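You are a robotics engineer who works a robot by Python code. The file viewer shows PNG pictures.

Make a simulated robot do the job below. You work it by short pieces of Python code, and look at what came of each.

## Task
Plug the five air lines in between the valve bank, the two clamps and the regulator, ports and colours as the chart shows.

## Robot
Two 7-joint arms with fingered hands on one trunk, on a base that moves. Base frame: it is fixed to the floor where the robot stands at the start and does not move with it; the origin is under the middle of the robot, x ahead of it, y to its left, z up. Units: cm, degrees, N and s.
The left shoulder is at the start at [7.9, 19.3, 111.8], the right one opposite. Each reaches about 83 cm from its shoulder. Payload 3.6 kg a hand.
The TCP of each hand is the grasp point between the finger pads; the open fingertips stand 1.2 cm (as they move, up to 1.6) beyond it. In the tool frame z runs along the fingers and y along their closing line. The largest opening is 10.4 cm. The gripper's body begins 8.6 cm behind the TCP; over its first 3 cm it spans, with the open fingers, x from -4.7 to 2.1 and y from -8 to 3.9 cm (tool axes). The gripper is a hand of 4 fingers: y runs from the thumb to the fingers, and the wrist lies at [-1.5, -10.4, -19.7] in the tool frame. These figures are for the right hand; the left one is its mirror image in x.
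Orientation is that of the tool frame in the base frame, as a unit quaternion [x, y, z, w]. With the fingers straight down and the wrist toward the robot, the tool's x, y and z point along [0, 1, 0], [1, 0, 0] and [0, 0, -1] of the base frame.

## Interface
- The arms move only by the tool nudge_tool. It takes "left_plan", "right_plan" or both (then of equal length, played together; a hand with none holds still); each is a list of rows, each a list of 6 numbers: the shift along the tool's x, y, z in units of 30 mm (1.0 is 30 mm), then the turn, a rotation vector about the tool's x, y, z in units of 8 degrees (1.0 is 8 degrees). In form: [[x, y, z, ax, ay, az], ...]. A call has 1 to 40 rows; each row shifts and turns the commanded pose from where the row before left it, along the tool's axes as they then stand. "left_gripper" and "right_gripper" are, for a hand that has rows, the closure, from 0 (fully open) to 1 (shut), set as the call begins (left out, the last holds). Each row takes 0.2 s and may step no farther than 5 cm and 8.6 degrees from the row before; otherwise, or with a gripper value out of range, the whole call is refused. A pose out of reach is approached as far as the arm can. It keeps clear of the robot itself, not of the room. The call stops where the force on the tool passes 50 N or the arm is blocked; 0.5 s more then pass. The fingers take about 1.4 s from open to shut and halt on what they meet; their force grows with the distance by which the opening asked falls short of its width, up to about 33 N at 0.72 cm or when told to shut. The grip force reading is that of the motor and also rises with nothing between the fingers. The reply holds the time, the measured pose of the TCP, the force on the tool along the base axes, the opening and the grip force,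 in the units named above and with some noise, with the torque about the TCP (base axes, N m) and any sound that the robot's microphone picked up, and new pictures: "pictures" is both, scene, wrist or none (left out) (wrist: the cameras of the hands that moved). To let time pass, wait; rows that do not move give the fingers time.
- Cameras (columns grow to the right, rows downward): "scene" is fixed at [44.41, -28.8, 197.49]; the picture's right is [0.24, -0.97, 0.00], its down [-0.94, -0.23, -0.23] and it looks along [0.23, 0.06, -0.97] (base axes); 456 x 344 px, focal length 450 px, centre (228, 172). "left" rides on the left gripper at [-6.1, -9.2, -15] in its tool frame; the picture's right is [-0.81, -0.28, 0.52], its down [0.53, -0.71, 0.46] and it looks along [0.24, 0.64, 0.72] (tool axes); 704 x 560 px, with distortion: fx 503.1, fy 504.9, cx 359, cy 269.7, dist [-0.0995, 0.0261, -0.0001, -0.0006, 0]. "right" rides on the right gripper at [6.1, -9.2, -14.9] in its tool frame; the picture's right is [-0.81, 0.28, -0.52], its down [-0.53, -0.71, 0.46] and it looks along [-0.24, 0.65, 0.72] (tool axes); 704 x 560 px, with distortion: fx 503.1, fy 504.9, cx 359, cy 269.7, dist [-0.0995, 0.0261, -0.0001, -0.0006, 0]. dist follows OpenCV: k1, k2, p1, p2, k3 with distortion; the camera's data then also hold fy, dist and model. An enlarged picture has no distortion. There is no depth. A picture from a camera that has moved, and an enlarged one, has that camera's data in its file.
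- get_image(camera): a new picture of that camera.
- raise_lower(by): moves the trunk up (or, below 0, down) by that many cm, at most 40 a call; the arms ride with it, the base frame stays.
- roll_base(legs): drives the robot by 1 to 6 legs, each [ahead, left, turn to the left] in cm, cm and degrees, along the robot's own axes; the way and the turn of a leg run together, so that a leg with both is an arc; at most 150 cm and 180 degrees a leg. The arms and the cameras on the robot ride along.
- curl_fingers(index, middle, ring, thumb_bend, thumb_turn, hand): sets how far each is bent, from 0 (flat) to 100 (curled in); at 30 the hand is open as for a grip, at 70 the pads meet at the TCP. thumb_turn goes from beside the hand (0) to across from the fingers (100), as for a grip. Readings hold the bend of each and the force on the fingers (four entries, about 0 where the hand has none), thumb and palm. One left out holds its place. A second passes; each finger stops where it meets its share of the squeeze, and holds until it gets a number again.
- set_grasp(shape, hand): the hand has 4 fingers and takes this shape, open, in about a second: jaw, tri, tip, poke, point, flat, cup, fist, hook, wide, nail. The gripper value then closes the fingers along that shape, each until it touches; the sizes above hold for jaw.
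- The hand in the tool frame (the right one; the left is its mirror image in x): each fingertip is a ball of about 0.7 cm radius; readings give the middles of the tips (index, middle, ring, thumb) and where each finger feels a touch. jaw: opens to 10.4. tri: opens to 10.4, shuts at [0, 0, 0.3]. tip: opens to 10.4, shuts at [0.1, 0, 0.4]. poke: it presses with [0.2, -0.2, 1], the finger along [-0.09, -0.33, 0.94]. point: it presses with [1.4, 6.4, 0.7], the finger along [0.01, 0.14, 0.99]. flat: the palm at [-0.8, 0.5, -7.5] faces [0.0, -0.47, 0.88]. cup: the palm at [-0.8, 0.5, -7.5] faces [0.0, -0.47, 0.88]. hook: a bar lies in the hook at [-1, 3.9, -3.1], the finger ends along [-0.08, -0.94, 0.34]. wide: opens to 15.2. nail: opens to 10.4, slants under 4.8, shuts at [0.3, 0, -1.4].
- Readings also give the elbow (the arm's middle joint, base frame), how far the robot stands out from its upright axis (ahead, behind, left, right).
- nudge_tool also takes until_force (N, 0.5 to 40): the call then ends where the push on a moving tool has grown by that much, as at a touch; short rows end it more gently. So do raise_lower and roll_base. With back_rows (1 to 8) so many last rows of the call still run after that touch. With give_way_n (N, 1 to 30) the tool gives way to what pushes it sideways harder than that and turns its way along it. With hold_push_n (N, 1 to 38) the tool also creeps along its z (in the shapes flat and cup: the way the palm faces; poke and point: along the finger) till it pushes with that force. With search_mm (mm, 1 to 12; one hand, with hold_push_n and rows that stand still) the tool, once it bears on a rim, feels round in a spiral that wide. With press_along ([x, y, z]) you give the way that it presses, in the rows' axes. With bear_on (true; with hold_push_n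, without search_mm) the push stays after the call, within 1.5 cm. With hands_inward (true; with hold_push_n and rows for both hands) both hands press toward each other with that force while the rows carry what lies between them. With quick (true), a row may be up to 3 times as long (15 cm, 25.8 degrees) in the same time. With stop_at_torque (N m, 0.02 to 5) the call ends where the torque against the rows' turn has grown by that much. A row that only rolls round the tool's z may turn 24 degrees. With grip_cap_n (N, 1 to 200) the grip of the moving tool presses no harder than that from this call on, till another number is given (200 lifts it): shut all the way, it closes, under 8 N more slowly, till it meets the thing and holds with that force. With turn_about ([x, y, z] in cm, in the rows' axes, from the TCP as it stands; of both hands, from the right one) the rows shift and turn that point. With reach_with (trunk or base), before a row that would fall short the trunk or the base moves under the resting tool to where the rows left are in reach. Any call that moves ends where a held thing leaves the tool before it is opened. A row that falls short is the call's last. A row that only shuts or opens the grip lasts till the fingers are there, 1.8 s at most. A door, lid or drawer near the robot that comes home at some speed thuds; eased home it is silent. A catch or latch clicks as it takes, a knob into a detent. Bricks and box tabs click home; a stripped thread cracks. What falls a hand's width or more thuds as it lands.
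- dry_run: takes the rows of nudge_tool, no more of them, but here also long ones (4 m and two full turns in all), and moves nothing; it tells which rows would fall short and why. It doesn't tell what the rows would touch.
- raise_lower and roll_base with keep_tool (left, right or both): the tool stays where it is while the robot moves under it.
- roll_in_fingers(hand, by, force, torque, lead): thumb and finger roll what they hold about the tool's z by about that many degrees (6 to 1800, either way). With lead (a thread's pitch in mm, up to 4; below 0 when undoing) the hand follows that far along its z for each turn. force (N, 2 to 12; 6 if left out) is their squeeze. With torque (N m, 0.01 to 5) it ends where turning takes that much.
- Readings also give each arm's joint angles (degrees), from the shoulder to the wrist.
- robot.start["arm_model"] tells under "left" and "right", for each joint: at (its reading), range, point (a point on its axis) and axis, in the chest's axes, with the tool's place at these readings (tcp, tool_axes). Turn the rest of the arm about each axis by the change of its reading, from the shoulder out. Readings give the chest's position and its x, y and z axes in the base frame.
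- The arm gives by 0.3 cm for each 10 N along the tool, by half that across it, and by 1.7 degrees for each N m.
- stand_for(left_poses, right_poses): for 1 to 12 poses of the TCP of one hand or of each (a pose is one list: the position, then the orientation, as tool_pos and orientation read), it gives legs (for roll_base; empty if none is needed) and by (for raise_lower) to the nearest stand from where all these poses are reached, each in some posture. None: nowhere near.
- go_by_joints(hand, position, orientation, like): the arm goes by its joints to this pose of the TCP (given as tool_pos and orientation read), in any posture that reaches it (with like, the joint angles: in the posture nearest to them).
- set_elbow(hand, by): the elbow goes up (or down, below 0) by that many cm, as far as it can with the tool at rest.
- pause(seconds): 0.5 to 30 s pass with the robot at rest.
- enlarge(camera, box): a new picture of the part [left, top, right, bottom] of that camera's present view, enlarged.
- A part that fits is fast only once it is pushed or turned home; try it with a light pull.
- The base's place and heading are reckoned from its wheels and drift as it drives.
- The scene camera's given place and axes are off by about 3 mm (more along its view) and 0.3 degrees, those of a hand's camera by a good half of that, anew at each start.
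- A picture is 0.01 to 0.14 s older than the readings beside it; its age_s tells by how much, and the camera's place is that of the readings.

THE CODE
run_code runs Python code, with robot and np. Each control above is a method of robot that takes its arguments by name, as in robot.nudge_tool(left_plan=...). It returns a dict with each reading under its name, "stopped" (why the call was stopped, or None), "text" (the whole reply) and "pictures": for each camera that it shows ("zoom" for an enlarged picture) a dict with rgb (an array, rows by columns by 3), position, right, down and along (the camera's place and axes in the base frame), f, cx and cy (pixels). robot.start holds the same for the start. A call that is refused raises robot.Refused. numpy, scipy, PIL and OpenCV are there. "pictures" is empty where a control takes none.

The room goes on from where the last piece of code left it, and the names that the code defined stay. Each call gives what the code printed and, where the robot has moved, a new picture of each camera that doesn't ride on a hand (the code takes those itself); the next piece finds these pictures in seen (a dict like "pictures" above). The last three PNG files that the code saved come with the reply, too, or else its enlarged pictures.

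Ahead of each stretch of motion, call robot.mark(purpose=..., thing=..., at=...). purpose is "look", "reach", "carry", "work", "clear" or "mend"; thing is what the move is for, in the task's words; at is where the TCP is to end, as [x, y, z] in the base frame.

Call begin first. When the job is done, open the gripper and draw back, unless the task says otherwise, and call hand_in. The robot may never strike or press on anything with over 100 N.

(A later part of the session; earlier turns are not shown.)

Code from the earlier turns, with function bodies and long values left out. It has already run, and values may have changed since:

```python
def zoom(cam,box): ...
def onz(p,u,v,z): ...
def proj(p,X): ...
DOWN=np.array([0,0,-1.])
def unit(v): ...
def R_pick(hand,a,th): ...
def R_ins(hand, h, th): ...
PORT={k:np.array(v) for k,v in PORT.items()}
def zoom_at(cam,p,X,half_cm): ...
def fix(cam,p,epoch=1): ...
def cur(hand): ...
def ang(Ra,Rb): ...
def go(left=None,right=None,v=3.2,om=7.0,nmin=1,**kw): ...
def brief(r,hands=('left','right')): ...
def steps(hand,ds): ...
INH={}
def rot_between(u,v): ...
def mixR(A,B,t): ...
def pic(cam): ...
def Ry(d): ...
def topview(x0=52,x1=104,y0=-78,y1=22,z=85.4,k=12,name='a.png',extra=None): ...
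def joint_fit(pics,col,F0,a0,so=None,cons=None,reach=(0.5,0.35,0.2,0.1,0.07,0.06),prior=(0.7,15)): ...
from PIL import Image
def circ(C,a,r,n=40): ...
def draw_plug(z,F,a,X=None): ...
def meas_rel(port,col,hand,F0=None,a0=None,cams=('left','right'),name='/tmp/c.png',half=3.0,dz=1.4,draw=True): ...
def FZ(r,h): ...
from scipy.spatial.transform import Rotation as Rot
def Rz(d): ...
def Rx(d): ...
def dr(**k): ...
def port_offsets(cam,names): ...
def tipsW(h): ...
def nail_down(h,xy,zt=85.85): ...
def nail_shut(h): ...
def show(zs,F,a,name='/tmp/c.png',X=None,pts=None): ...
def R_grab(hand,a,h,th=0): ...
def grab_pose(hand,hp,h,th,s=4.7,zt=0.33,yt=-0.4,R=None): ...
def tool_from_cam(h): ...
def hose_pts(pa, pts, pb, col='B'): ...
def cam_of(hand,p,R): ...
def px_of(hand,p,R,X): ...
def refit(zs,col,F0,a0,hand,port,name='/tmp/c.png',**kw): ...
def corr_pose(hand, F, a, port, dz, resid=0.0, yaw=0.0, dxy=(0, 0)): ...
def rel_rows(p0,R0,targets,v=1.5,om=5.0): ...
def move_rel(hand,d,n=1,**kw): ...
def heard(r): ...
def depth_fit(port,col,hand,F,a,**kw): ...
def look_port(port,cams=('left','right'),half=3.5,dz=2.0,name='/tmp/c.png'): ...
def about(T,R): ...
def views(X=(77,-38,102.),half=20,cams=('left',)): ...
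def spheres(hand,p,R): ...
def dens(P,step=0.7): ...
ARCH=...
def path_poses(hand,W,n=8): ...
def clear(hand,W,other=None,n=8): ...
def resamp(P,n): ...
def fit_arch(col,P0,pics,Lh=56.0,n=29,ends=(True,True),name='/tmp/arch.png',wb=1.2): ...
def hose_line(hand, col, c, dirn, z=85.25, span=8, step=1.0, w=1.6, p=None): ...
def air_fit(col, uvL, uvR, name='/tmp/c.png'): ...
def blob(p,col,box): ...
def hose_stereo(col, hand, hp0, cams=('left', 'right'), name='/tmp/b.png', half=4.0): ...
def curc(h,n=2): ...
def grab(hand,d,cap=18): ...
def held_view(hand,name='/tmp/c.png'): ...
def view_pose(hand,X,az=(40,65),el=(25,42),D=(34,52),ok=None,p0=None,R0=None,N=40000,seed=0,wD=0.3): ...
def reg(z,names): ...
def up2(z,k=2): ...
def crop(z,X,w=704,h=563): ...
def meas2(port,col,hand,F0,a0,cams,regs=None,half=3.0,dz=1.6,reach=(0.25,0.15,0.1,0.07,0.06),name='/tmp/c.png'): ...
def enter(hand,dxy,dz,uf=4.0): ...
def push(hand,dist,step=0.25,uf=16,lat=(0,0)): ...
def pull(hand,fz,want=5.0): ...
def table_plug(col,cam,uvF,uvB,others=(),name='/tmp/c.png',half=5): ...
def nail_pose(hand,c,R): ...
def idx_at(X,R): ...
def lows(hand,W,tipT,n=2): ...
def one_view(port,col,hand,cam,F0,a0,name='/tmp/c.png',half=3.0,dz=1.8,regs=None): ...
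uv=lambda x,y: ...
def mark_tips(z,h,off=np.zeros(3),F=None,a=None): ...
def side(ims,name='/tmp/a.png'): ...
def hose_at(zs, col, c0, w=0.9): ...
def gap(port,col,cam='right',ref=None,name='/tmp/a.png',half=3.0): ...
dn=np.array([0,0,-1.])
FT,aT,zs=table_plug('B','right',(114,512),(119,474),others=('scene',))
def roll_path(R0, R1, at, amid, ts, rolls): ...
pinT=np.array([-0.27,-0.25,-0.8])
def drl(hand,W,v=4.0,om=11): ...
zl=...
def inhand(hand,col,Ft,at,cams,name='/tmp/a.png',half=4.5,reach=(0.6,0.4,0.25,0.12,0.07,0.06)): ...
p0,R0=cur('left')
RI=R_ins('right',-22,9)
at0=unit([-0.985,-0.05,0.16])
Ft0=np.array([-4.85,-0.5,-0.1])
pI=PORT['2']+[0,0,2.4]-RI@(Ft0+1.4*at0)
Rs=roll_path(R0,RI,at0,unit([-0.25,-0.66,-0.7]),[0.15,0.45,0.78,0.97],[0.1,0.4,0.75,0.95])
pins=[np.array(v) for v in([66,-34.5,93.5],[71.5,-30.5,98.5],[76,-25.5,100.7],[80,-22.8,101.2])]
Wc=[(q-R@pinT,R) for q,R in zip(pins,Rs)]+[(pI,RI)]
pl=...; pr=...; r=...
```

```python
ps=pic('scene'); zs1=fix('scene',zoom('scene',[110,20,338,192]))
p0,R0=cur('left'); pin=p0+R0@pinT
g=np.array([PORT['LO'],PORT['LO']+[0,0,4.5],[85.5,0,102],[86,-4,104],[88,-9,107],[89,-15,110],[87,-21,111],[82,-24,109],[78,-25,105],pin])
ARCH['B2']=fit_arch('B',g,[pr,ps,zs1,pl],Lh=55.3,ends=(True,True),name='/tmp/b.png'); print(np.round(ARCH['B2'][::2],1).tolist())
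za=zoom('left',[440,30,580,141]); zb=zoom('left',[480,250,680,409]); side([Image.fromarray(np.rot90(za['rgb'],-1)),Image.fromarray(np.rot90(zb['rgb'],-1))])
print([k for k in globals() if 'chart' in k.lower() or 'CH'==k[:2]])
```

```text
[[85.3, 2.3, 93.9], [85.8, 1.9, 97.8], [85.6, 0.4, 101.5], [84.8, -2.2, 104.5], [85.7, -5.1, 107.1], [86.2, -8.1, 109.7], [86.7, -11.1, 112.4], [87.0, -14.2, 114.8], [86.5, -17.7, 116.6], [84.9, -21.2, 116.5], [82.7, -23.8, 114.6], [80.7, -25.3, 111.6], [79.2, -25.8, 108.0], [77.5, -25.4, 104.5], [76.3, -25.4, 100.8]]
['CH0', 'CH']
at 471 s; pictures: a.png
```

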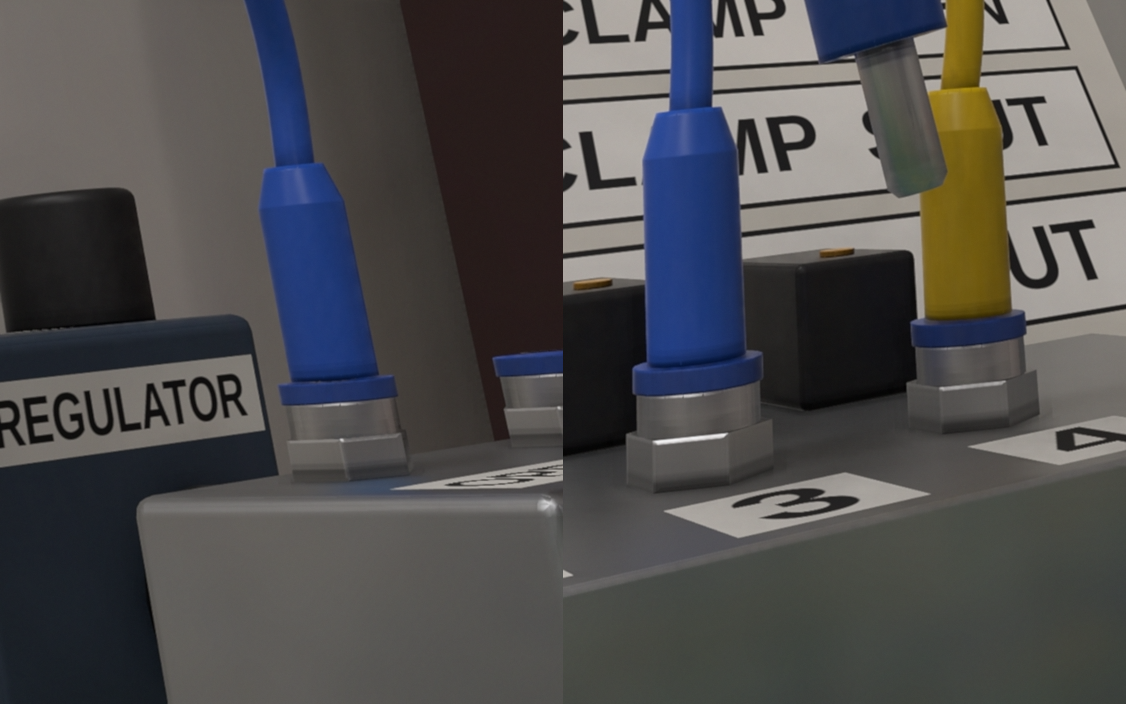

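```python
r=go(left=Wc[3:],v=1.2,om=4,until_force=4); print(r['left_fingertips'])
INH['left']=(Ft0,at0)
F,a=meas2('2','B','left',cur('left')[0]+cur('left')[1]@Ft0,cur('left')[1]@at0,('left','right'),half=4.0,dz=2.8,reach=(0.6,0.4,0.25,0.12,0.07,0.06))
Image.fromarray(zoom('scene',[110,20,338,192])['rgb']).resize((912,688),Image.BICUBIC).save('/tmp/b.png')
```

```text
stopped: None t 474.9 []
  left [84.19, -24.33, 101.1] [0.748, -0.139, 0.638, 0.123] F [0.0, -0.8, -0.3]  T [-0.05, -0.05, 0.0] open 0.0 grip 8.9 q [110.0, 52.7, -113.9, 87.8, -142.3, -29.2, 139.7] elb [47.87, 5.18, 118.61]
   left err [-0.06 -0.04 -0.14] 0.73 rows 13
[[-0.37, 0.61, -1.28], [0.93, -0.17, -5.88], [2.51, -0.38, -6.53], [-0.3, -1.08, -1.43]]
  reg 2 [-0.01  0.01 -0.04] grow -0.5 n 90 rms 0.33
  reg 2 [-0.1   0.07  0.02] grow -0.5 n 88 rms 0.29
tip-hole [0.15 0.73 2.28] axis [ 0.09  0.14 -0.99] tilt 9.7 cost 34.8 inhand [-4.84 -1.08 -0.18] [-0.97 -0.17  0.19]
at 475 s; pictures: scene, c.png, b.png
```

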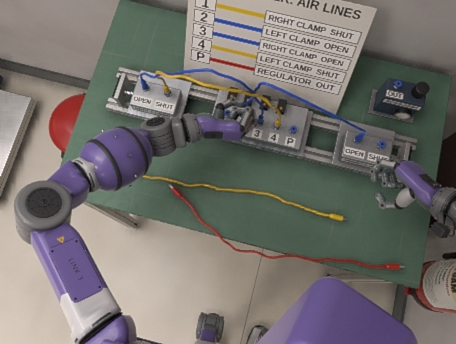

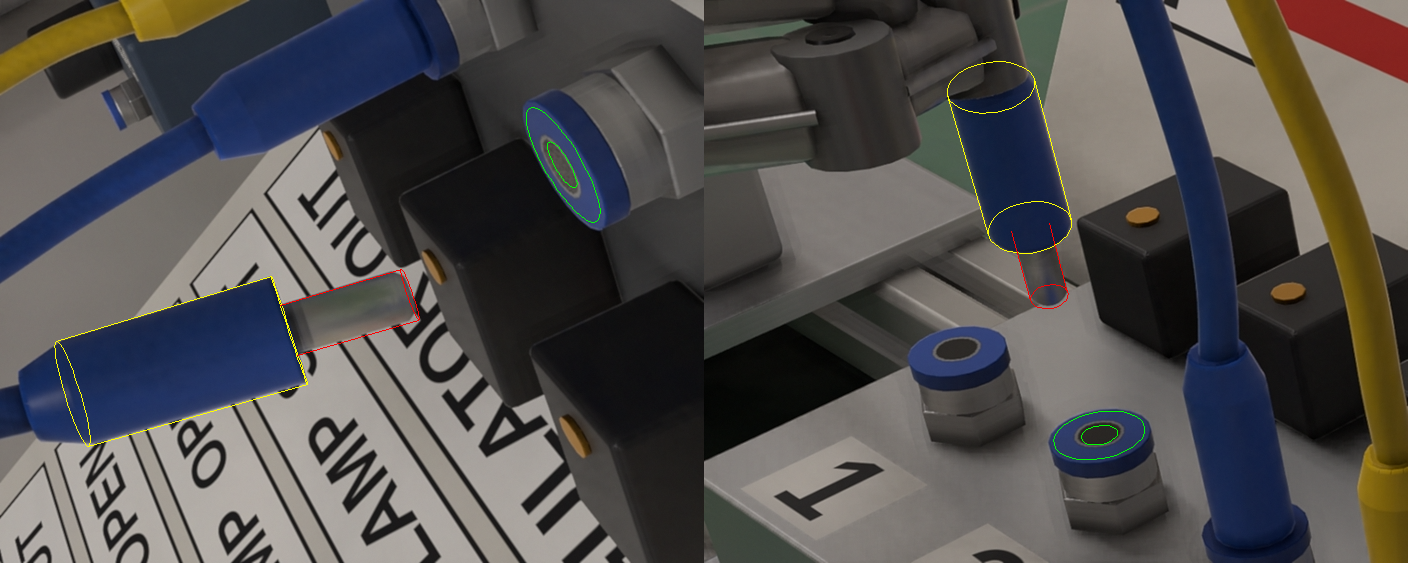

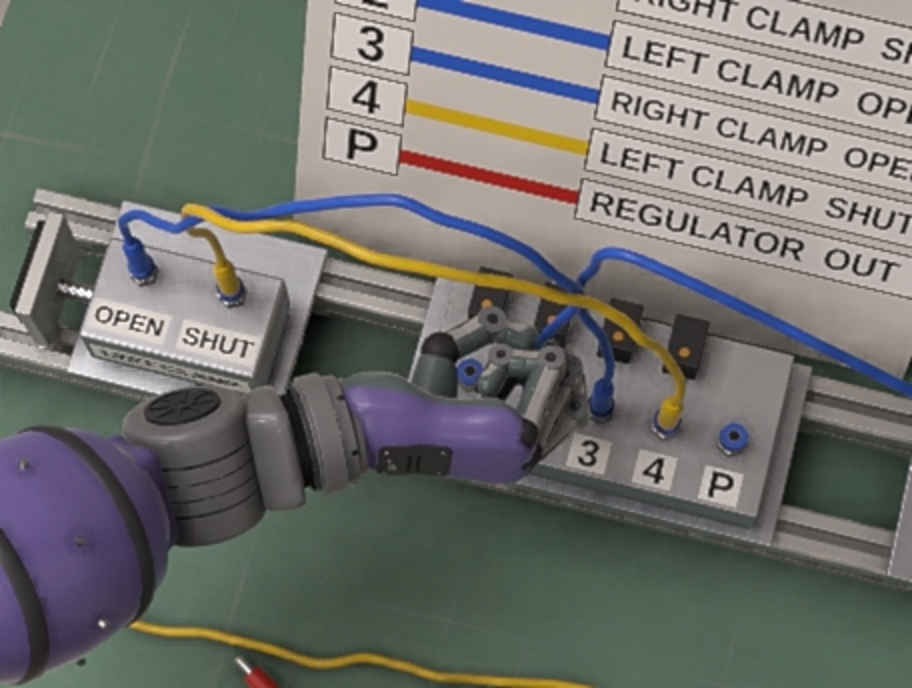

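```python
(p0,R0),(p1,R1),(Fp,ap)=corr_pose('left',F,a,'2',0.6)
print(p1-p0,ang(R0,R1))
r=robot.nudge_tool(left_plan=rel_rows(p0,R0,[(p1,R1)],v=0.6,om=2.5),until_force=4); brief(r,('left',))
F,a=meas2('2','B','left',Fp,ap,('left','right'),half=3.2,dz=2.0,reach=(0.4,0.25,0.12,0.07,0.06))
```

```text
[ 0.44  0.14 -1.59] 9.703808474859208
stopped: None t 476.1 []
  left [84.56, -24.2, 99.65] [0.767, -0.094, 0.608, 0.181] F [-0.6, -0.1, 0.8]  T [0.0, -0.02, 0.04] open 0.0 grip 9.9 q [106.8, 50.1, -114.3, 81.7, -139.3, -36.9, 145.3] elb [48.57, 4.55, 117.63]
  reg 2 [0.1  0.08 0.01] grow -0.2 n 90 rms 0.51
  reg 2 [-0.11  0.07  0.02] grow -0.5 n 89 rms 0.29
tip-hole [0.12 0.23 0.63] axis [ 0.02  0.04 -1.  ] tilt 2.4 cost 37.1 inhand [-4.75 -1.31 -0.14] [-0.96 -0.2   0.2 ]
at 476 s; pictures: scene, c.png
```

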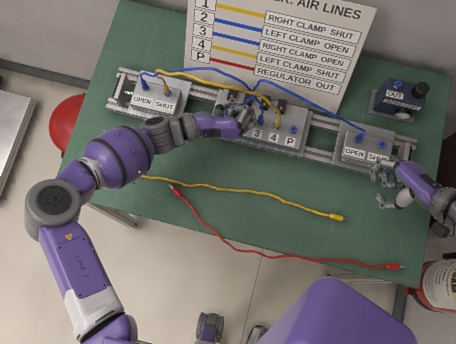

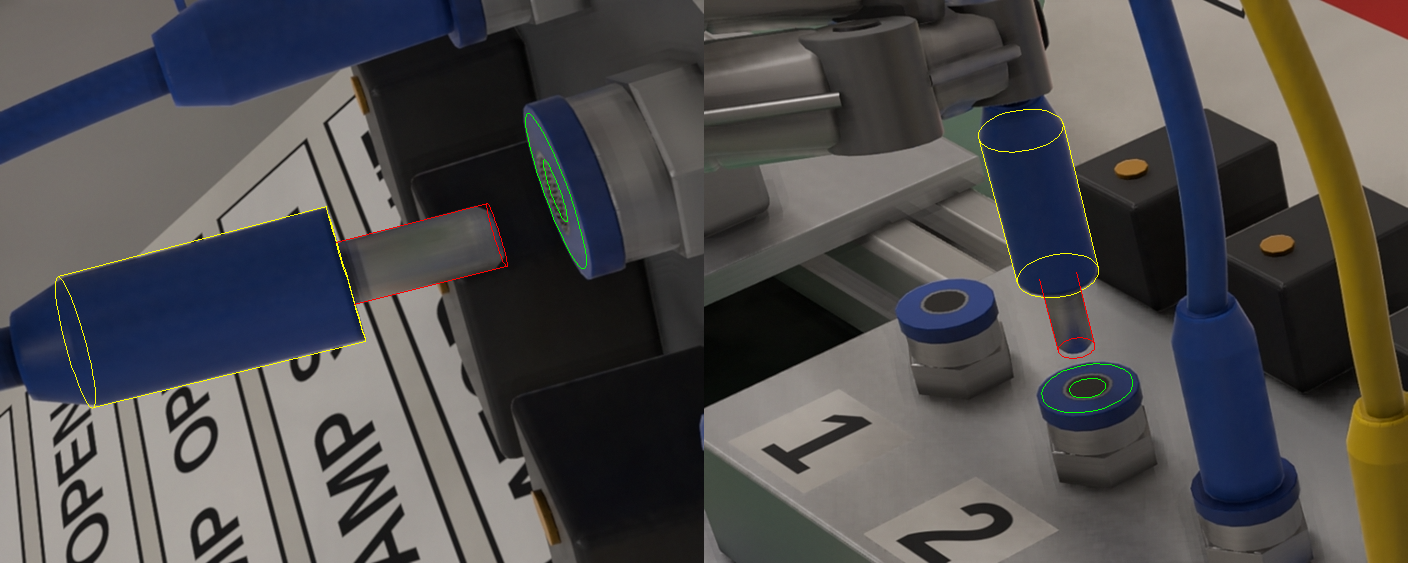

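```python
robot.mark(purpose='work',thing='second blue air line, plug into port 2',at=[84.43,-24.45,97.4])
dv=np.array([-0.13,-0.25,-0.35]); r=move_rel('left',dv,2,until_force=3); brief(r,('left',))
F,a=meas2('2','B','left',F+dv,a,('left','right'),half=3.2,dz=2.0,reach=(0.25,0.12,0.07,0.06))
```

```text
stopped: None t 476.9 []
  left [84.48, -24.53, 99.16] [0.767, -0.094, 0.608, 0.181] F [0.6, -0.7, -0.3]  T [-0.01, -0.01, 0.0] open 0.0 grip 9.0 q [106.2, 50.0, -114.0, 82.0, -139.0, -36.6, 144.4] elb [48.37, 4.17, 117.44]
  reg 2 [ 0.05  0.06 -0.18] grow -0.8 n 87 rms 0.61
  reg 2 [-0.1   0.07  0.02] grow -0.5 n 82 rms 0.38
tip-hole [-0.07 -0.07  0.22] axis [ 0.02  0.03 -1.  ] tilt 2.2 cost 31.4 inhand [-4.94 -1.28 -0.13] [-0.96 -0.2   0.2 ]
at 477 s; pictures: scene, c.png
```

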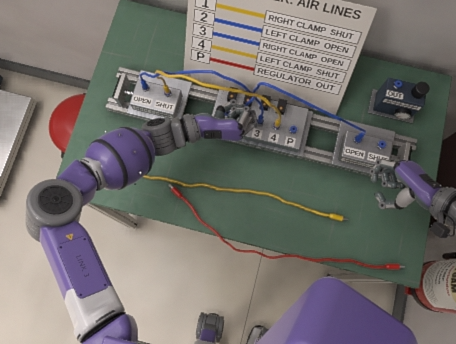

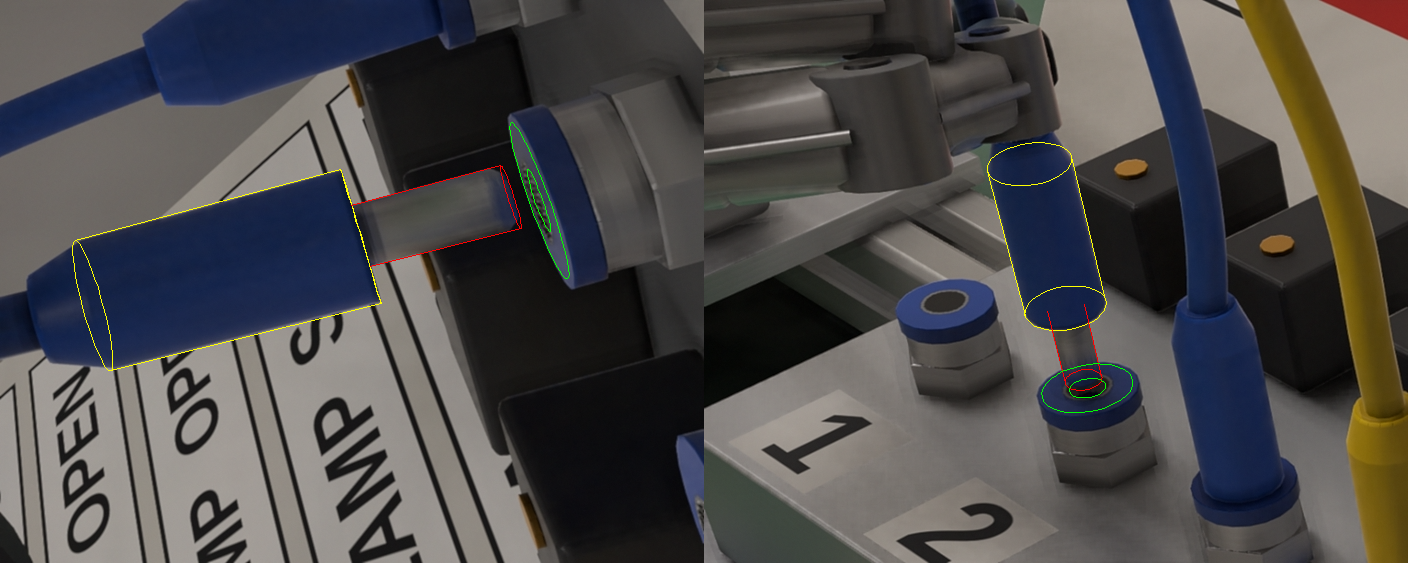

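```python
r,mv=enter('left',(0.05,0.06),0.22)
zs=look_port('2',('left','right'),half=3.2,dz=2.0)
```

```text
stopped: stopped in row 5 (left hand): the force on the tool changed by as much as was asked; the commanded pose now lies on the row's line, as far along as the tool got t 478.8 []
  left [84.47, -24.43, 98.3] [0.767, -0.094, 0.608, 0.181] F [0.4, -0.2, 1.8]  T [0.02, -0.02, -0.02] open 0.0 grip 15.6 q [105.1, 49.3, -113.9, 80.8, -138.7, -37.3, 143.7] elb [48.72, 4.25, 117.12]
[[-0.4, 0.45, -1.31], [0.93, -0.17, -5.88], [2.51, -0.38, -6.53], [-0.31, -1.01, -1.43]] [0.1, 0.1, 0.1, 0.1, 0.0, 0.0]
moved [ 0.04  0.06 -0.87]
at 479 s; pictures: scene, c.png
```

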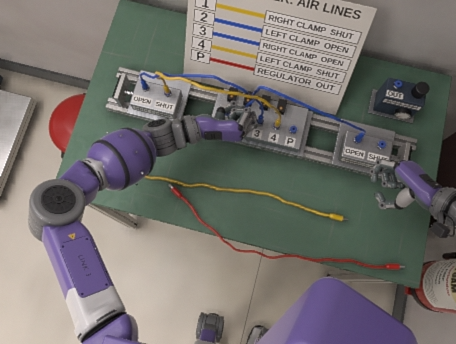

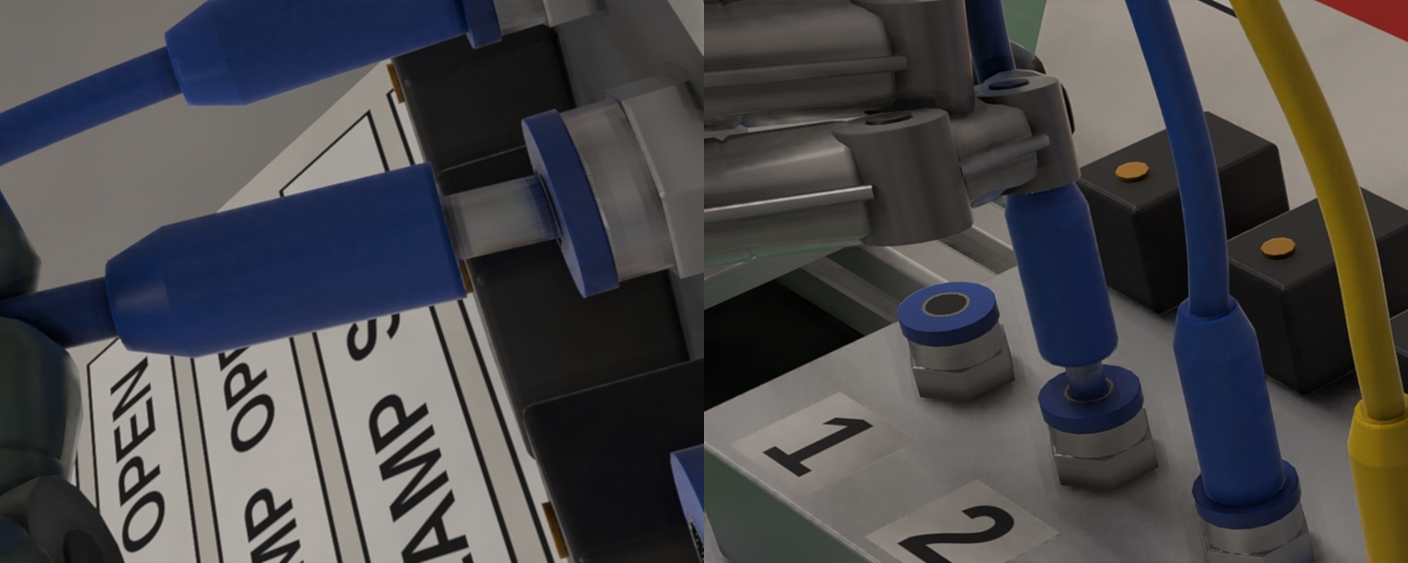

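```python
r=push('left',2.0); print(heard(r))
zs=look_port('2',('left','right'),half=3.6,dz=2.4)
```

```text
stopped: None t 480.9 []
  left [84.56, -24.47, 97.18] [0.766, -0.095, 0.609, 0.182] F [-2.6, 1.5, 17.0] [-1.92, 1.34, 15.69] T [0.12, 0.2, -0.01] open 0.0 grip 20.4 q [103.2, 48.2, -113.7, 78.3, -138.4, -39.1, 142.8] elb [49.04, 3.34, 116.09]
[[-0.44, 0.6, -1.41], [0.93, -0.17, -5.88], [2.51, -0.38, -6.53], [-0.34, -0.95, -1.58]] [0.0, 0.1, 0.0, 0.1, 1.2, 0.0]
[]
at 481 s; pictures: scene, c.png
```

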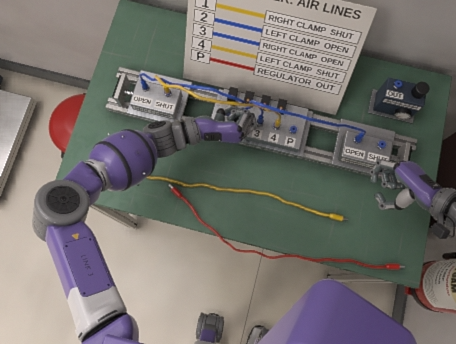

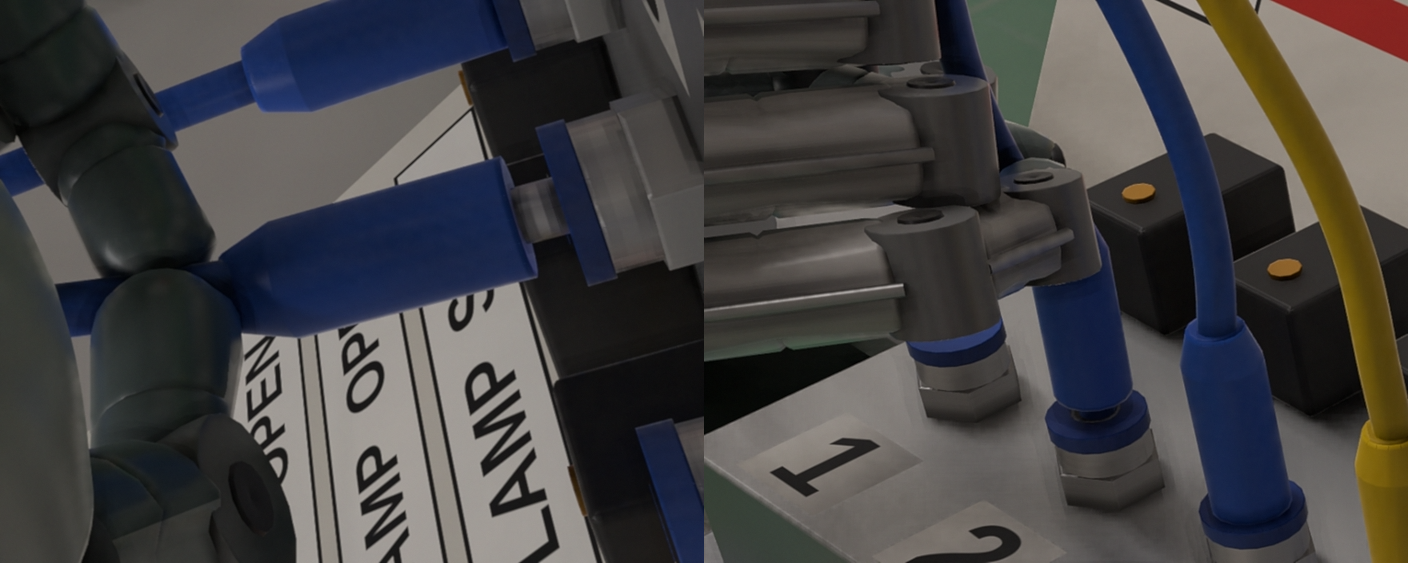

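```python
zs=[zoom_at(c,pic(c),PORT['2']+[0,0,2.0],3.2) for c in('left','right')]
zs[1]=reg(zs[1],['2']); zs[0]=dict(zs[0]); 
out=joint_fit(zs,'B',PORT['2']+[0,0,0.5],dn,so=[0.15,1e-3],reach=(0.25,0.15,0.1,0.07,0.06)); F,a=out[0],unit(out[1]); print(F-PORT['2'],a,out[4],out[5]); show(out[3],F,a,'/tmp/c.png',PORT['2'])
```

```text
reg 2 [-0.12  0.09  0.03] grow -0.4 n 65 rms 0.42
[-0.1  -0.3   0.63] [-0.01  0.06 -1.  ] [[ 0.13  0.23]
 [-0.    0.  ]] 20.2
at 481 s; pictures: c.png
```

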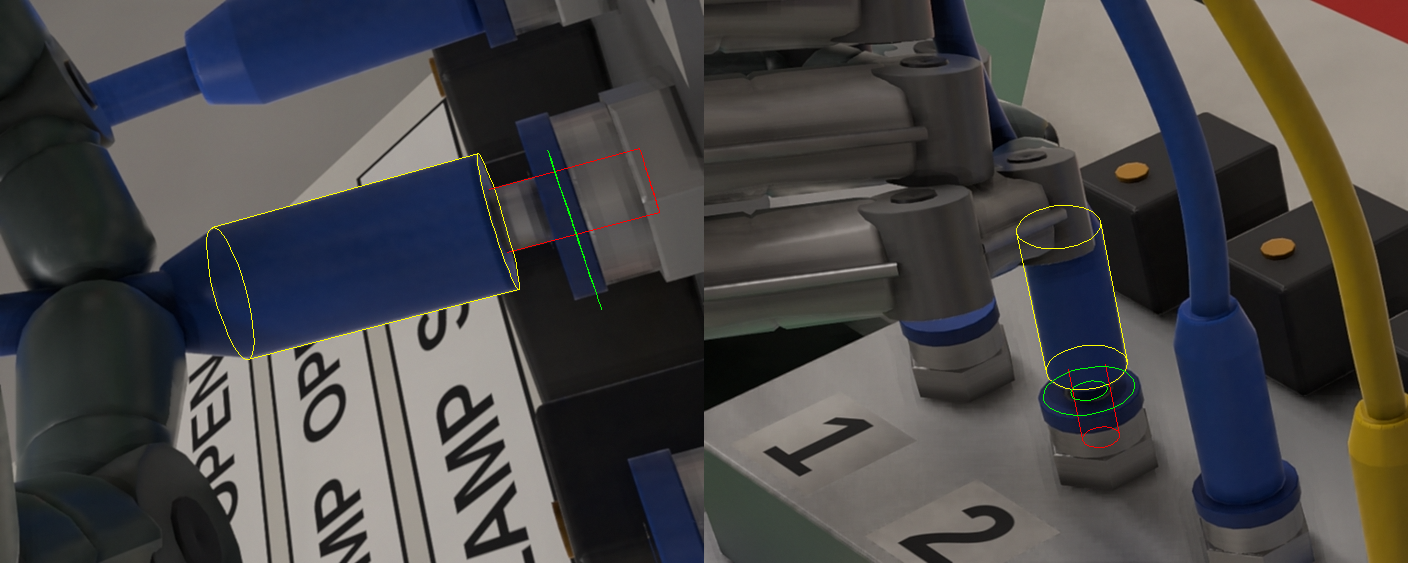

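```python
r=push('left',0.25,step=0.125,uf=8,lat=(-0.12,0.2)); print(heard(r))
zs=look_port('2',('left','right'),half=3.6,dz=2.4)
```

```text
stopped: None t 481.9 ['heard: snap']
  left [84.59, -24.38, 96.97] [0.766, -0.095, 0.609, 0.182] F [-0.4, 1.0, 15.7] [0.17, 0.69, 16.17] T [0.14, 0.18, -0.01] open 0.0 grip 19.8 q [102.9, 48.3, -113.7, 78.2, -138.4, -39.4, 142.6] elb [48.96, 3.78, 115.85]
[[-0.44, 0.6, -1.41], [0.93, -0.17, -5.88], [2.51, -0.38, -6.53], [-0.34, -0.95, -1.58]] [0.0, 0.0, 0.0, 0.0, 0.0, 0.1]
['heard: snap']
at 482 s; pictures: scene, c.png
```

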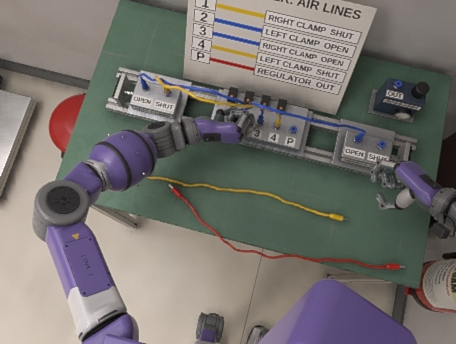

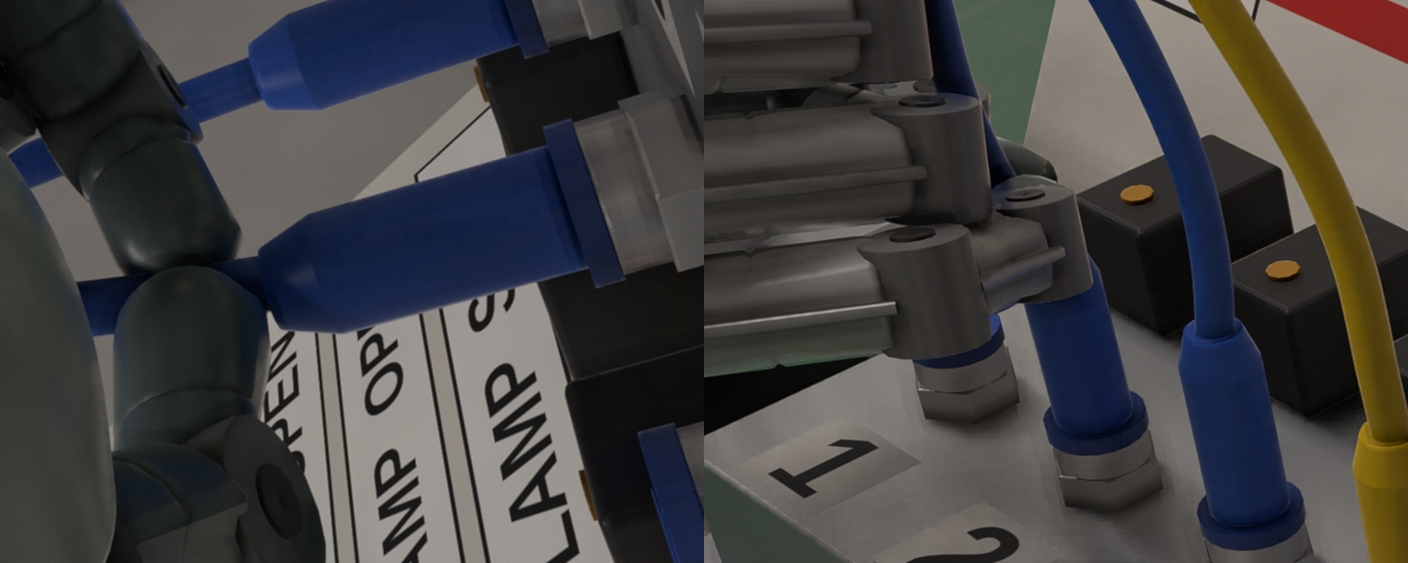

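```python
r=pull('left',16,want=4.5); print(heard(r))
zs=look_port('2',('left','right'),half=3.6,dz=2.4)
```

```text
stopped: None t 483.4 []
  left [84.39, -24.2, 97.62] [0.767, -0.093, 0.608, 0.184] F [-0.5, -0.8, -5.6] [0.42, 0.02, -5.15] T [-0.04, -0.05, 0.02] open 0.0 grip 20.7 q [104.0, 49.2, -113.8, 79.9, -138.3, -38.5, 143.0] elb [48.62, 4.09, 116.32]
[]
at 483 s; pictures: scene, c.png
```

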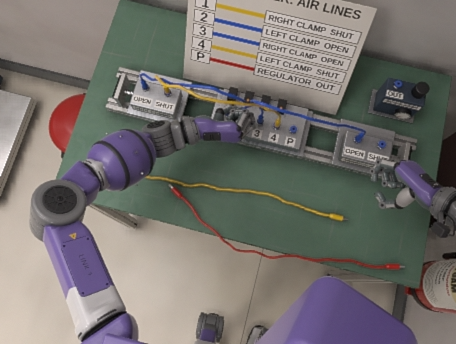

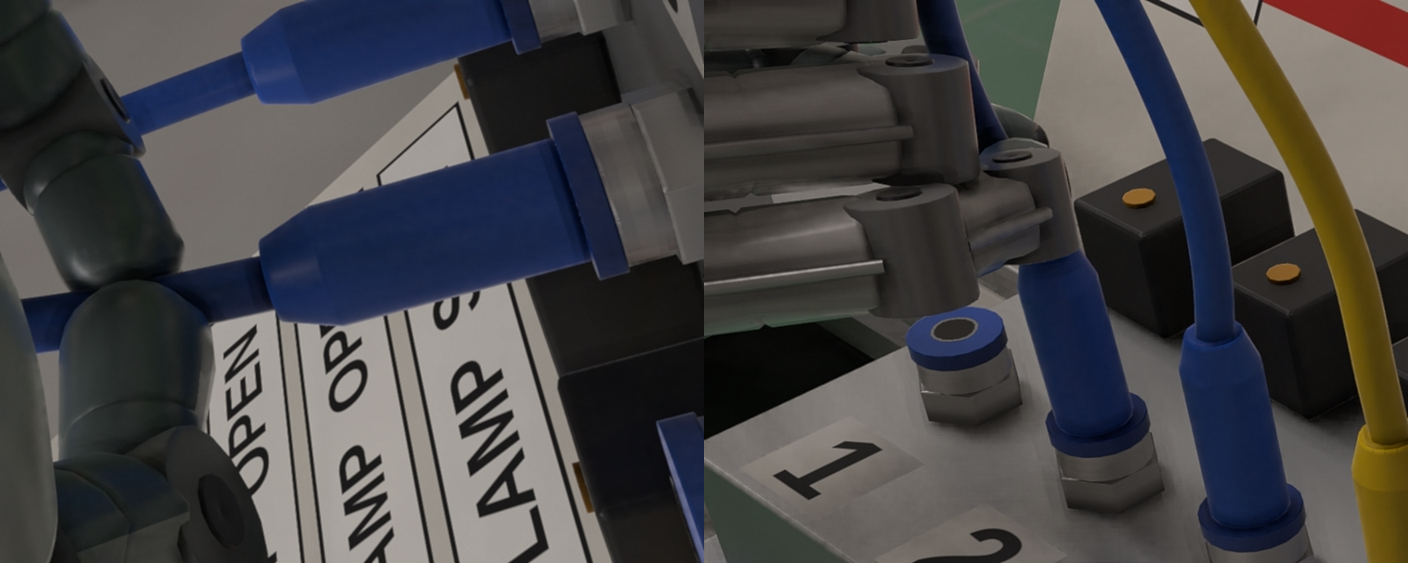

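```python
p0,R0=cur('left')
robot.mark(purpose='clear',thing='second blue air line at port 2',at=[float(x) for x in p0-7*R0[:,2]])
r=robot.nudge_tool(left_plan=steps('left',[[0,0,-0.2],[0,0,0]]),left_gripper=0.84); brief(r,('left',)); print(r['left_fingertips'])
r=robot.nudge_tool(left_plan=[[0,0,-0.3,0,0,0]]+[[0,0,-0.5,0,0,0]]*4,until_force=3); brief(r,('left',))
pl=pic('left'); pr=pic('right'); side([Image.fromarray(pl['rgb']),Image.fromarray(pr['rgb'])])
raw=topview(name='b.png')
```

```text
stopped: None t 484.4 []
  left [84.35, -24.24, 97.67] [0.766, -0.092, 0.609, 0.184] F [-0.3, -1.0, 0.0]  T [-0.02, 0.02, 0.01] open 1.77 grip 0.1 q [103.9, 49.1, -113.8, 79.9, -138.3, -38.6, 142.9] elb [48.62, 4.09, 116.32]
[[-0.27, 1.6, -1.33], [0.88, -0.39, -5.0], [2.54, -0.67, -5.46], [-0.28, -1.61, -1.52]]
stopped: None t 487.6 []
  left [78.17, -21.59, 98.96] [0.767, -0.093, 0.608, 0.184] F [1.0, 0.4, -1.0]  T [0.01, 0.01, 0.04] open 1.7 grip 0.0 q [105.6, 61.9, -114.8, 95.8, -139.4, -35.4, 138.8] elb [43.61, 8.47, 117.75]
at 488 s; pictures: scene, a.png, b.png
```

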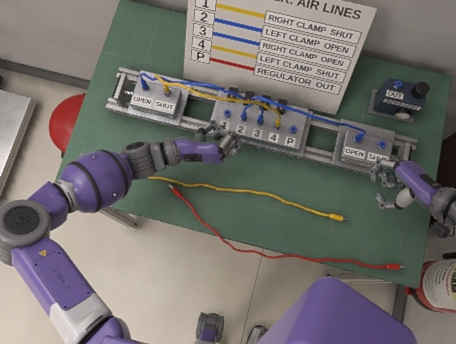

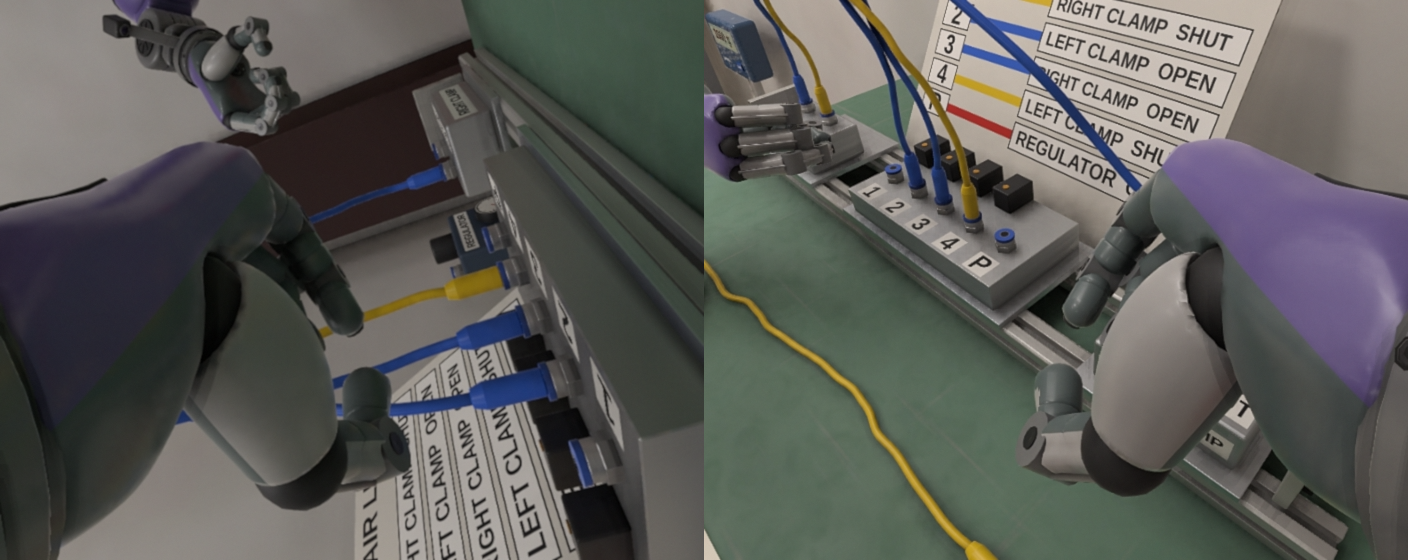

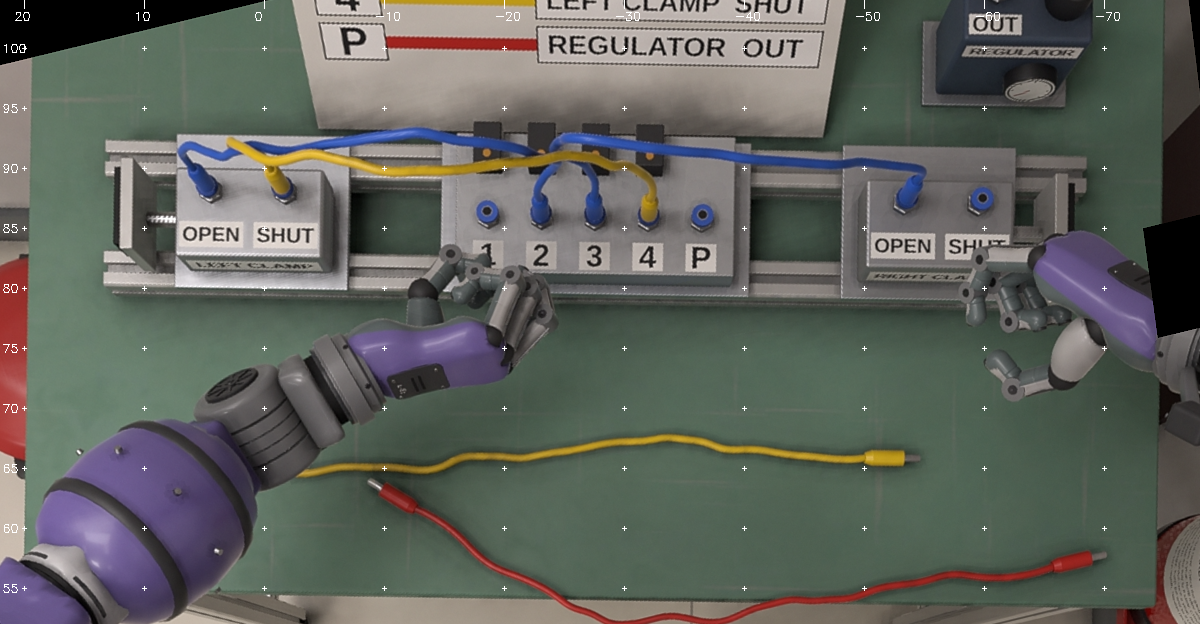

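```python
ps=pic('scene')
zR=zoom_at('left',pl,PORT['REG']+[0,-1,1],7); zS=up2(zoom_at('scene',ps,PORT['REG']+[-1,-3,0],7),2)
for z in (zR,zS): print(proj(z,PORT['REG']))
side([draw_plug(zR,PORT['REG']+[0,0,2],dn,PORT['REG']),draw_plug(zS,PORT['REG']+[0,0,2],dn,PORT['REG'])])
uvF=proj(ps,np.array([57.3,-68.8,85.5])); uvB=proj(ps,np.array([56.7,-65.7,85.5]))
FR,aR,zs=table_plug('R','scene',uvF,uvB)
print(hose_line('scene','R',FR-6*aR,aR,span=3,p=zs[0]))
```

```text
[406.08 296.01]
[335.79 265.06]
plug [ 57.46 -68.53  85.53] [ 0.22 -0.98  0.  ] yaw -77
[[ -3.    55.89 -59.66   0.64]
 [ -2.    55.85 -60.69   0.62]
 [ -1.    55.88 -61.71   0.64]
 [  0.    56.03 -62.7    0.6 ]
 [  1.    56.18 -63.69   0.58]
 [  2.    56.45 -64.66   0.6 ]
 [  3.    56.82 -65.6    1.06]]
at 488 s; pictures: a.png, c.png
```

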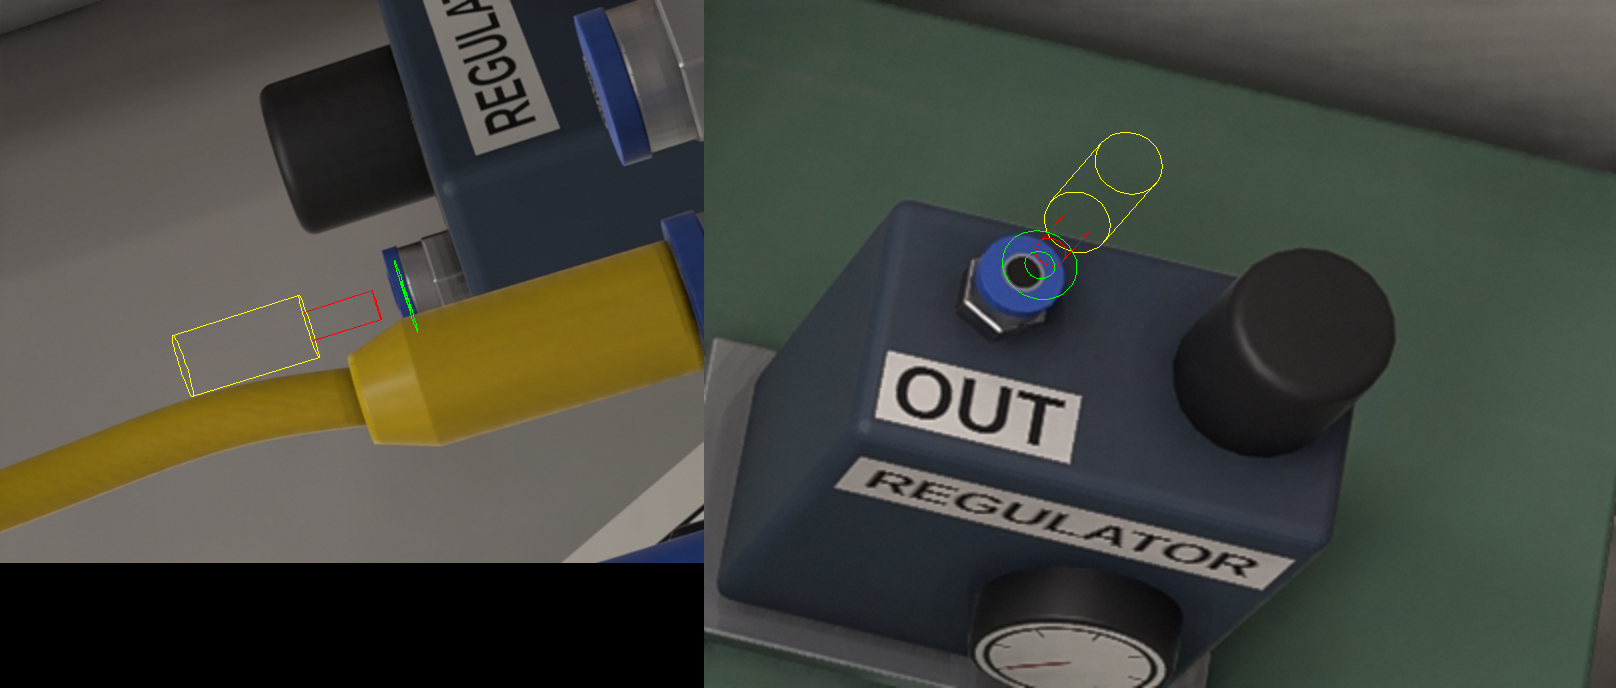

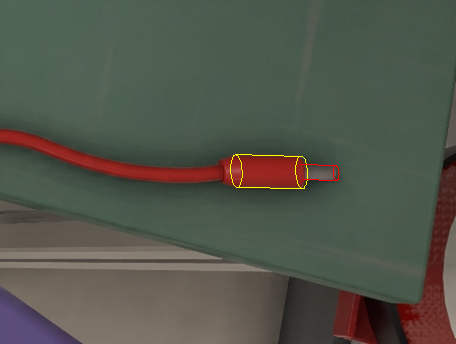

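```python
d0=PORT['REG']-onz(zS,1022-704,271,96.27); print('scene offset',d0)
KN=onz(zS,1259-704,382,94.8)+d0; print('knob base',KN,[ (z,onz(zS,1316-704,326,z)+d0) for z in(97.5,98.3,99)])
zs1=fix('scene',zoom('scene',[200,20,428,192])); zs2=fix('scene',zoom('scene',[110,20,338,192]))
g=ARCH['B1'].copy(); g[:,0]+=4*np.sin(np.linspace(0,np.pi,len(g)))
ARCH['B1']=fit_arch('B',g,[pr,ps,zs1,pl],Lh=60,name='/tmp/b.png'); print(np.round(ARCH['B1'][::2],1).tolist())
g=ARCH['Y2'].copy(); g[:,0]+=5*np.sin(np.linspace(0,np.pi,len(g)))
ARCH['Y2']=fit_arch('Y',g,[pr,ps,zs2,pl],Lh=60,name='/tmp/a.png'); print(np.round(ARCH['Y2'][::2],1).tolist())
g=np.array([PORT['LO'],PORT['LO']+[0,0,4.5],[85,1,102],[83.5,-2,106],[82,-6,112],[81.5,-11,117],[81,-17,116],[81,-22,110],[82.5,-23.6,103],PORT['2']+[0,0,4.5],PORT['2']])
ARCH['B2']=fit_arch('B',g,[pr,ps,zs2,pl],Lh=60,name='/tmp/c.png'); print(np.round(ARCH['B2'][::2],1).tolist())
```

```text
scene offset [ 0.21 -0.33  0.  ]
knob base [ 99.09 -63.78  94.8 ] [(97.5, array([ 99.12, -63.8 ,  97.5 ])), (98.3, array([ 98.69, -63.52,  98.3 ])), (99, array([ 98.31, -63.28,  99.  ]))]
[[83.6, -27.7, 92.7], [83.6, -27.7, 96.8], [83.9, -27.0, 100.9], [83.7, -25.2, 104.7], [82.4, -25.1, 108.7], [80.9, -26.6, 112.3], [79.4, -29.6, 115.0], [78.8, -33.6, 115.8], [79.1, -37.5, 114.2], [79.8, -40.8, 111.6], [81.0, -43.6, 108.7], [82.2, -46.4, 105.6], [83.3, -49.1, 102.5], [84.0, -51.1, 98.7], [84.4, -51.7, 94.5]]
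[[83.5, -31.8, 92.7], [83.3, -31.9, 96.9], [83.1, -31.4, 101.0], [81.9, -31.0, 105.0], [80.6, -30.0, 108.8], [80.1, -27.0, 111.7], [79.5, -22.9, 112.7], [79.0, -18.6, 112.5], [79.3, -14.4, 111.9], [80.4, -10.4, 110.9], [81.2, -6.7, 108.9], [83.0, -4.2, 105.9], [84.7, -3.0, 102.3], [85.5, -3.3, 98.1], [85.2, -3.5, 93.9]]
[[85.3, 2.3, 93.9], [86.0, 1.6, 98.1], [85.0, 0.5, 102.1], [83.2, -0.8, 105.8], [81.5, -3.0, 109.1], [80.7, -6.5, 111.4], [80.4, -10.5, 112.9], [80.4, -14.7, 114.1], [80.3, -19.0, 114.3], [80.1, -22.8, 112.8], [80.6, -24.9, 109.2], [82.1, -24.9, 105.2], [83.1, -24.2, 101.2], [83.4, -23.6, 96.9], [83.7, -23.4, 92.7]]
at 488 s; pictures: none, as the robot has not moved
```

```python
CPr=np.array([56.25,-63.9,85.7]); aH=unit([0.2,-0.98,0]); RT=R_pick('left',aH,8)
hov=nail_pose('right',CPr+[0,0,3.6],RT); pk=nail_pose('right',CPr,RT)
p0,R0=cur('right'); print(R0.T, ang(R0,RT), Rot.from_matrix(RT@R0.T).as_rotvec(degrees=True))
Rd=lambda yaw,tilt=0: Ry(tilt)@Rz(yaw)@R_pick('left',[0,1,0],0)
Wp=[(np.array([66,-57,100.]),mixR(R0,Rd(90),0.7)),(np.array([61,-61,95.]),Rd(130)),(np.array([57.5,-63.2,91]),mixR(Rd(130),RT,0.8)),(hov,RT)]
FtR=np.array([4.85,-0.4,-0.1]); atR=unit([0.985,-0.03,0.16]); pinR=np.array([0.27,-0.25,-0.8])
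RI=R_ins('left',10,14); RI=rot_between(RI@unit([0.97,0,0.24]),DOWN)@RI; pI=PORT['REG']+[0,0,2.6]-RI@(FtR+1.4*atR)
Rs=roll_path(RT,RI,atR,unit([0.3,-0.65,-0.7]),[0.1,0.35,0.65,0.9],[0.15,0.45,0.75,0.93])
pins=[np.array(v) for v in([60,-63.5,95],[68,-62,101],[78,-61,104.5],[89,-59.5,105.5])]
Wc=[(pk+[0,0,4],RT)]+[(q-R@pinR,R) for q,R in zip(pins,Rs)]+[(pI,RI)]
for p,R in Wp+Wc: 
    w=p+R@[-1.5,-10.4,-19.7]; print(p,'tip',p+R@(FtR+1.4*atR),'wrist',w,'d %.0f'%np.linalg.norm(w-[28.3,-56.1,111.8]),'cam',p+R@[6.1,-9.6,-15.8],'z',R[:,2])
drl('right',Wp+[(pk,RT)]+Wc+[(pI-[0,0,4.5],RI)])
_=clear('right',Wp+[(pk,RT)]+Wc+[(pI-[0,0,4.0],RI)])
```

```text
[[-0.39  0.72  0.57]
 [ 0.9   0.42  0.09]
 [-0.18  0.55 -0.82]] 165.9052121478228 [  5.45 -39.3  161.09]
roll 119.9611498743925
[ 66. -57. 100.] tip [ 60.   -55.5  100.86] wrist [ 66.5  -70.14 118.05] d 41 cam [ 59.14 -66.49 115.55] z [-0.12  0.15 -0.98]
[ 61. -61.  95.] tip [ 56.51 -65.34  94.88] wrist [ 68.83 -68.   114.7 ] d 42 cam [ 62.5  -72.28 110.8 ] z [ 0.  0. -1.]
[ 57.5 -63.2  91. ] tip [ 57.85 -69.41  91.58] wrist [ 67.71 -59.62 110.53] d 40 cam [ 66.84 -67.6  107.5 ] z [ 0.01 -0.11 -0.99]
[ 56.23 -63.82  87.93] tip [ 57.9  -69.8   88.67] wrist [ 65.58 -57.6  107.23] d 38 cam [ 66.41 -65.67 104.42] z [ 0.03 -0.14 -0.99]
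[ 56.23 -63.82  88.33] tip [ 57.9  -69.8   89.07] wrist [ 65.58 -57.6  107.63] d 38 cam [ 66.41 -65.67 104.82] z [ 0.03 -0.14 -0.99]
[ 59.94 -63.2   94.18] tip [ 61.7  -69.19  93.9 ] wrist [ 63.66 -61.9  116.15] d 36 cam [ 65.64 -69.05 111.85] z [ 0.29  0.11 -0.95]
[ 68.33 -61.34 100.52] tip [ 69.95 -66.73  97.79] wrist [ 61.52 -71.49 119.2 ] d 37 cam [ 65.17 -76.03 112.9 ] z [ 0.7   0.46 -0.55]
[ 78.67 -60.43 104.52] tip [ 79.38 -64.02  99.46] wrist [ 62.91 -73.68 113.15] d 39 cam [ 66.94 -75.9  105.91] z [ 0.95  0.29 -0.1 ]
[ 89.83 -59.25 105.63] tip [ 89.13 -60.54  99.56] wrist [ 70.29 -68.57 111.06] d 44 cam [ 73.17 -68.97 102.99] z [ 0.99 -0.04 -0.13]
[101.01 -58.09 104.95] tip [ 99.57 -58.28  98.87] wrist [ 80.72 -65.07 111.14] d 53 cam [ 82.79 -64.62 102.82] z [ 0.96 -0.17 -0.24]
rows at waypoints [5, 11, 16, 18, 19, 20, 22, 26, 30, 33, 36, 38] DRY: every row is in reach
right fingertips at the last pose, as now bent (base frame): [[99.8, -56.2, 100.6], [96.6, -57.7, 102.4], [96.2, -58.0, 104.3], [99.2, -59.5, 100.7]]
CLEAR right {'B1': (5.0, 'idxK', 9.75, [84.0, -50.0, 101.0]), 'Y2': (22.7, 'idxK', 0.12, [81.0, -31.0, 107.0]), 'B2': (28.2, 'idxK', 0.12, [81.0, -25.0, 107.0]), 'left': (27.5, 'index', 0.12, [73.0, -24.0, 99.0])}
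at 488 s; pictures: scene
```

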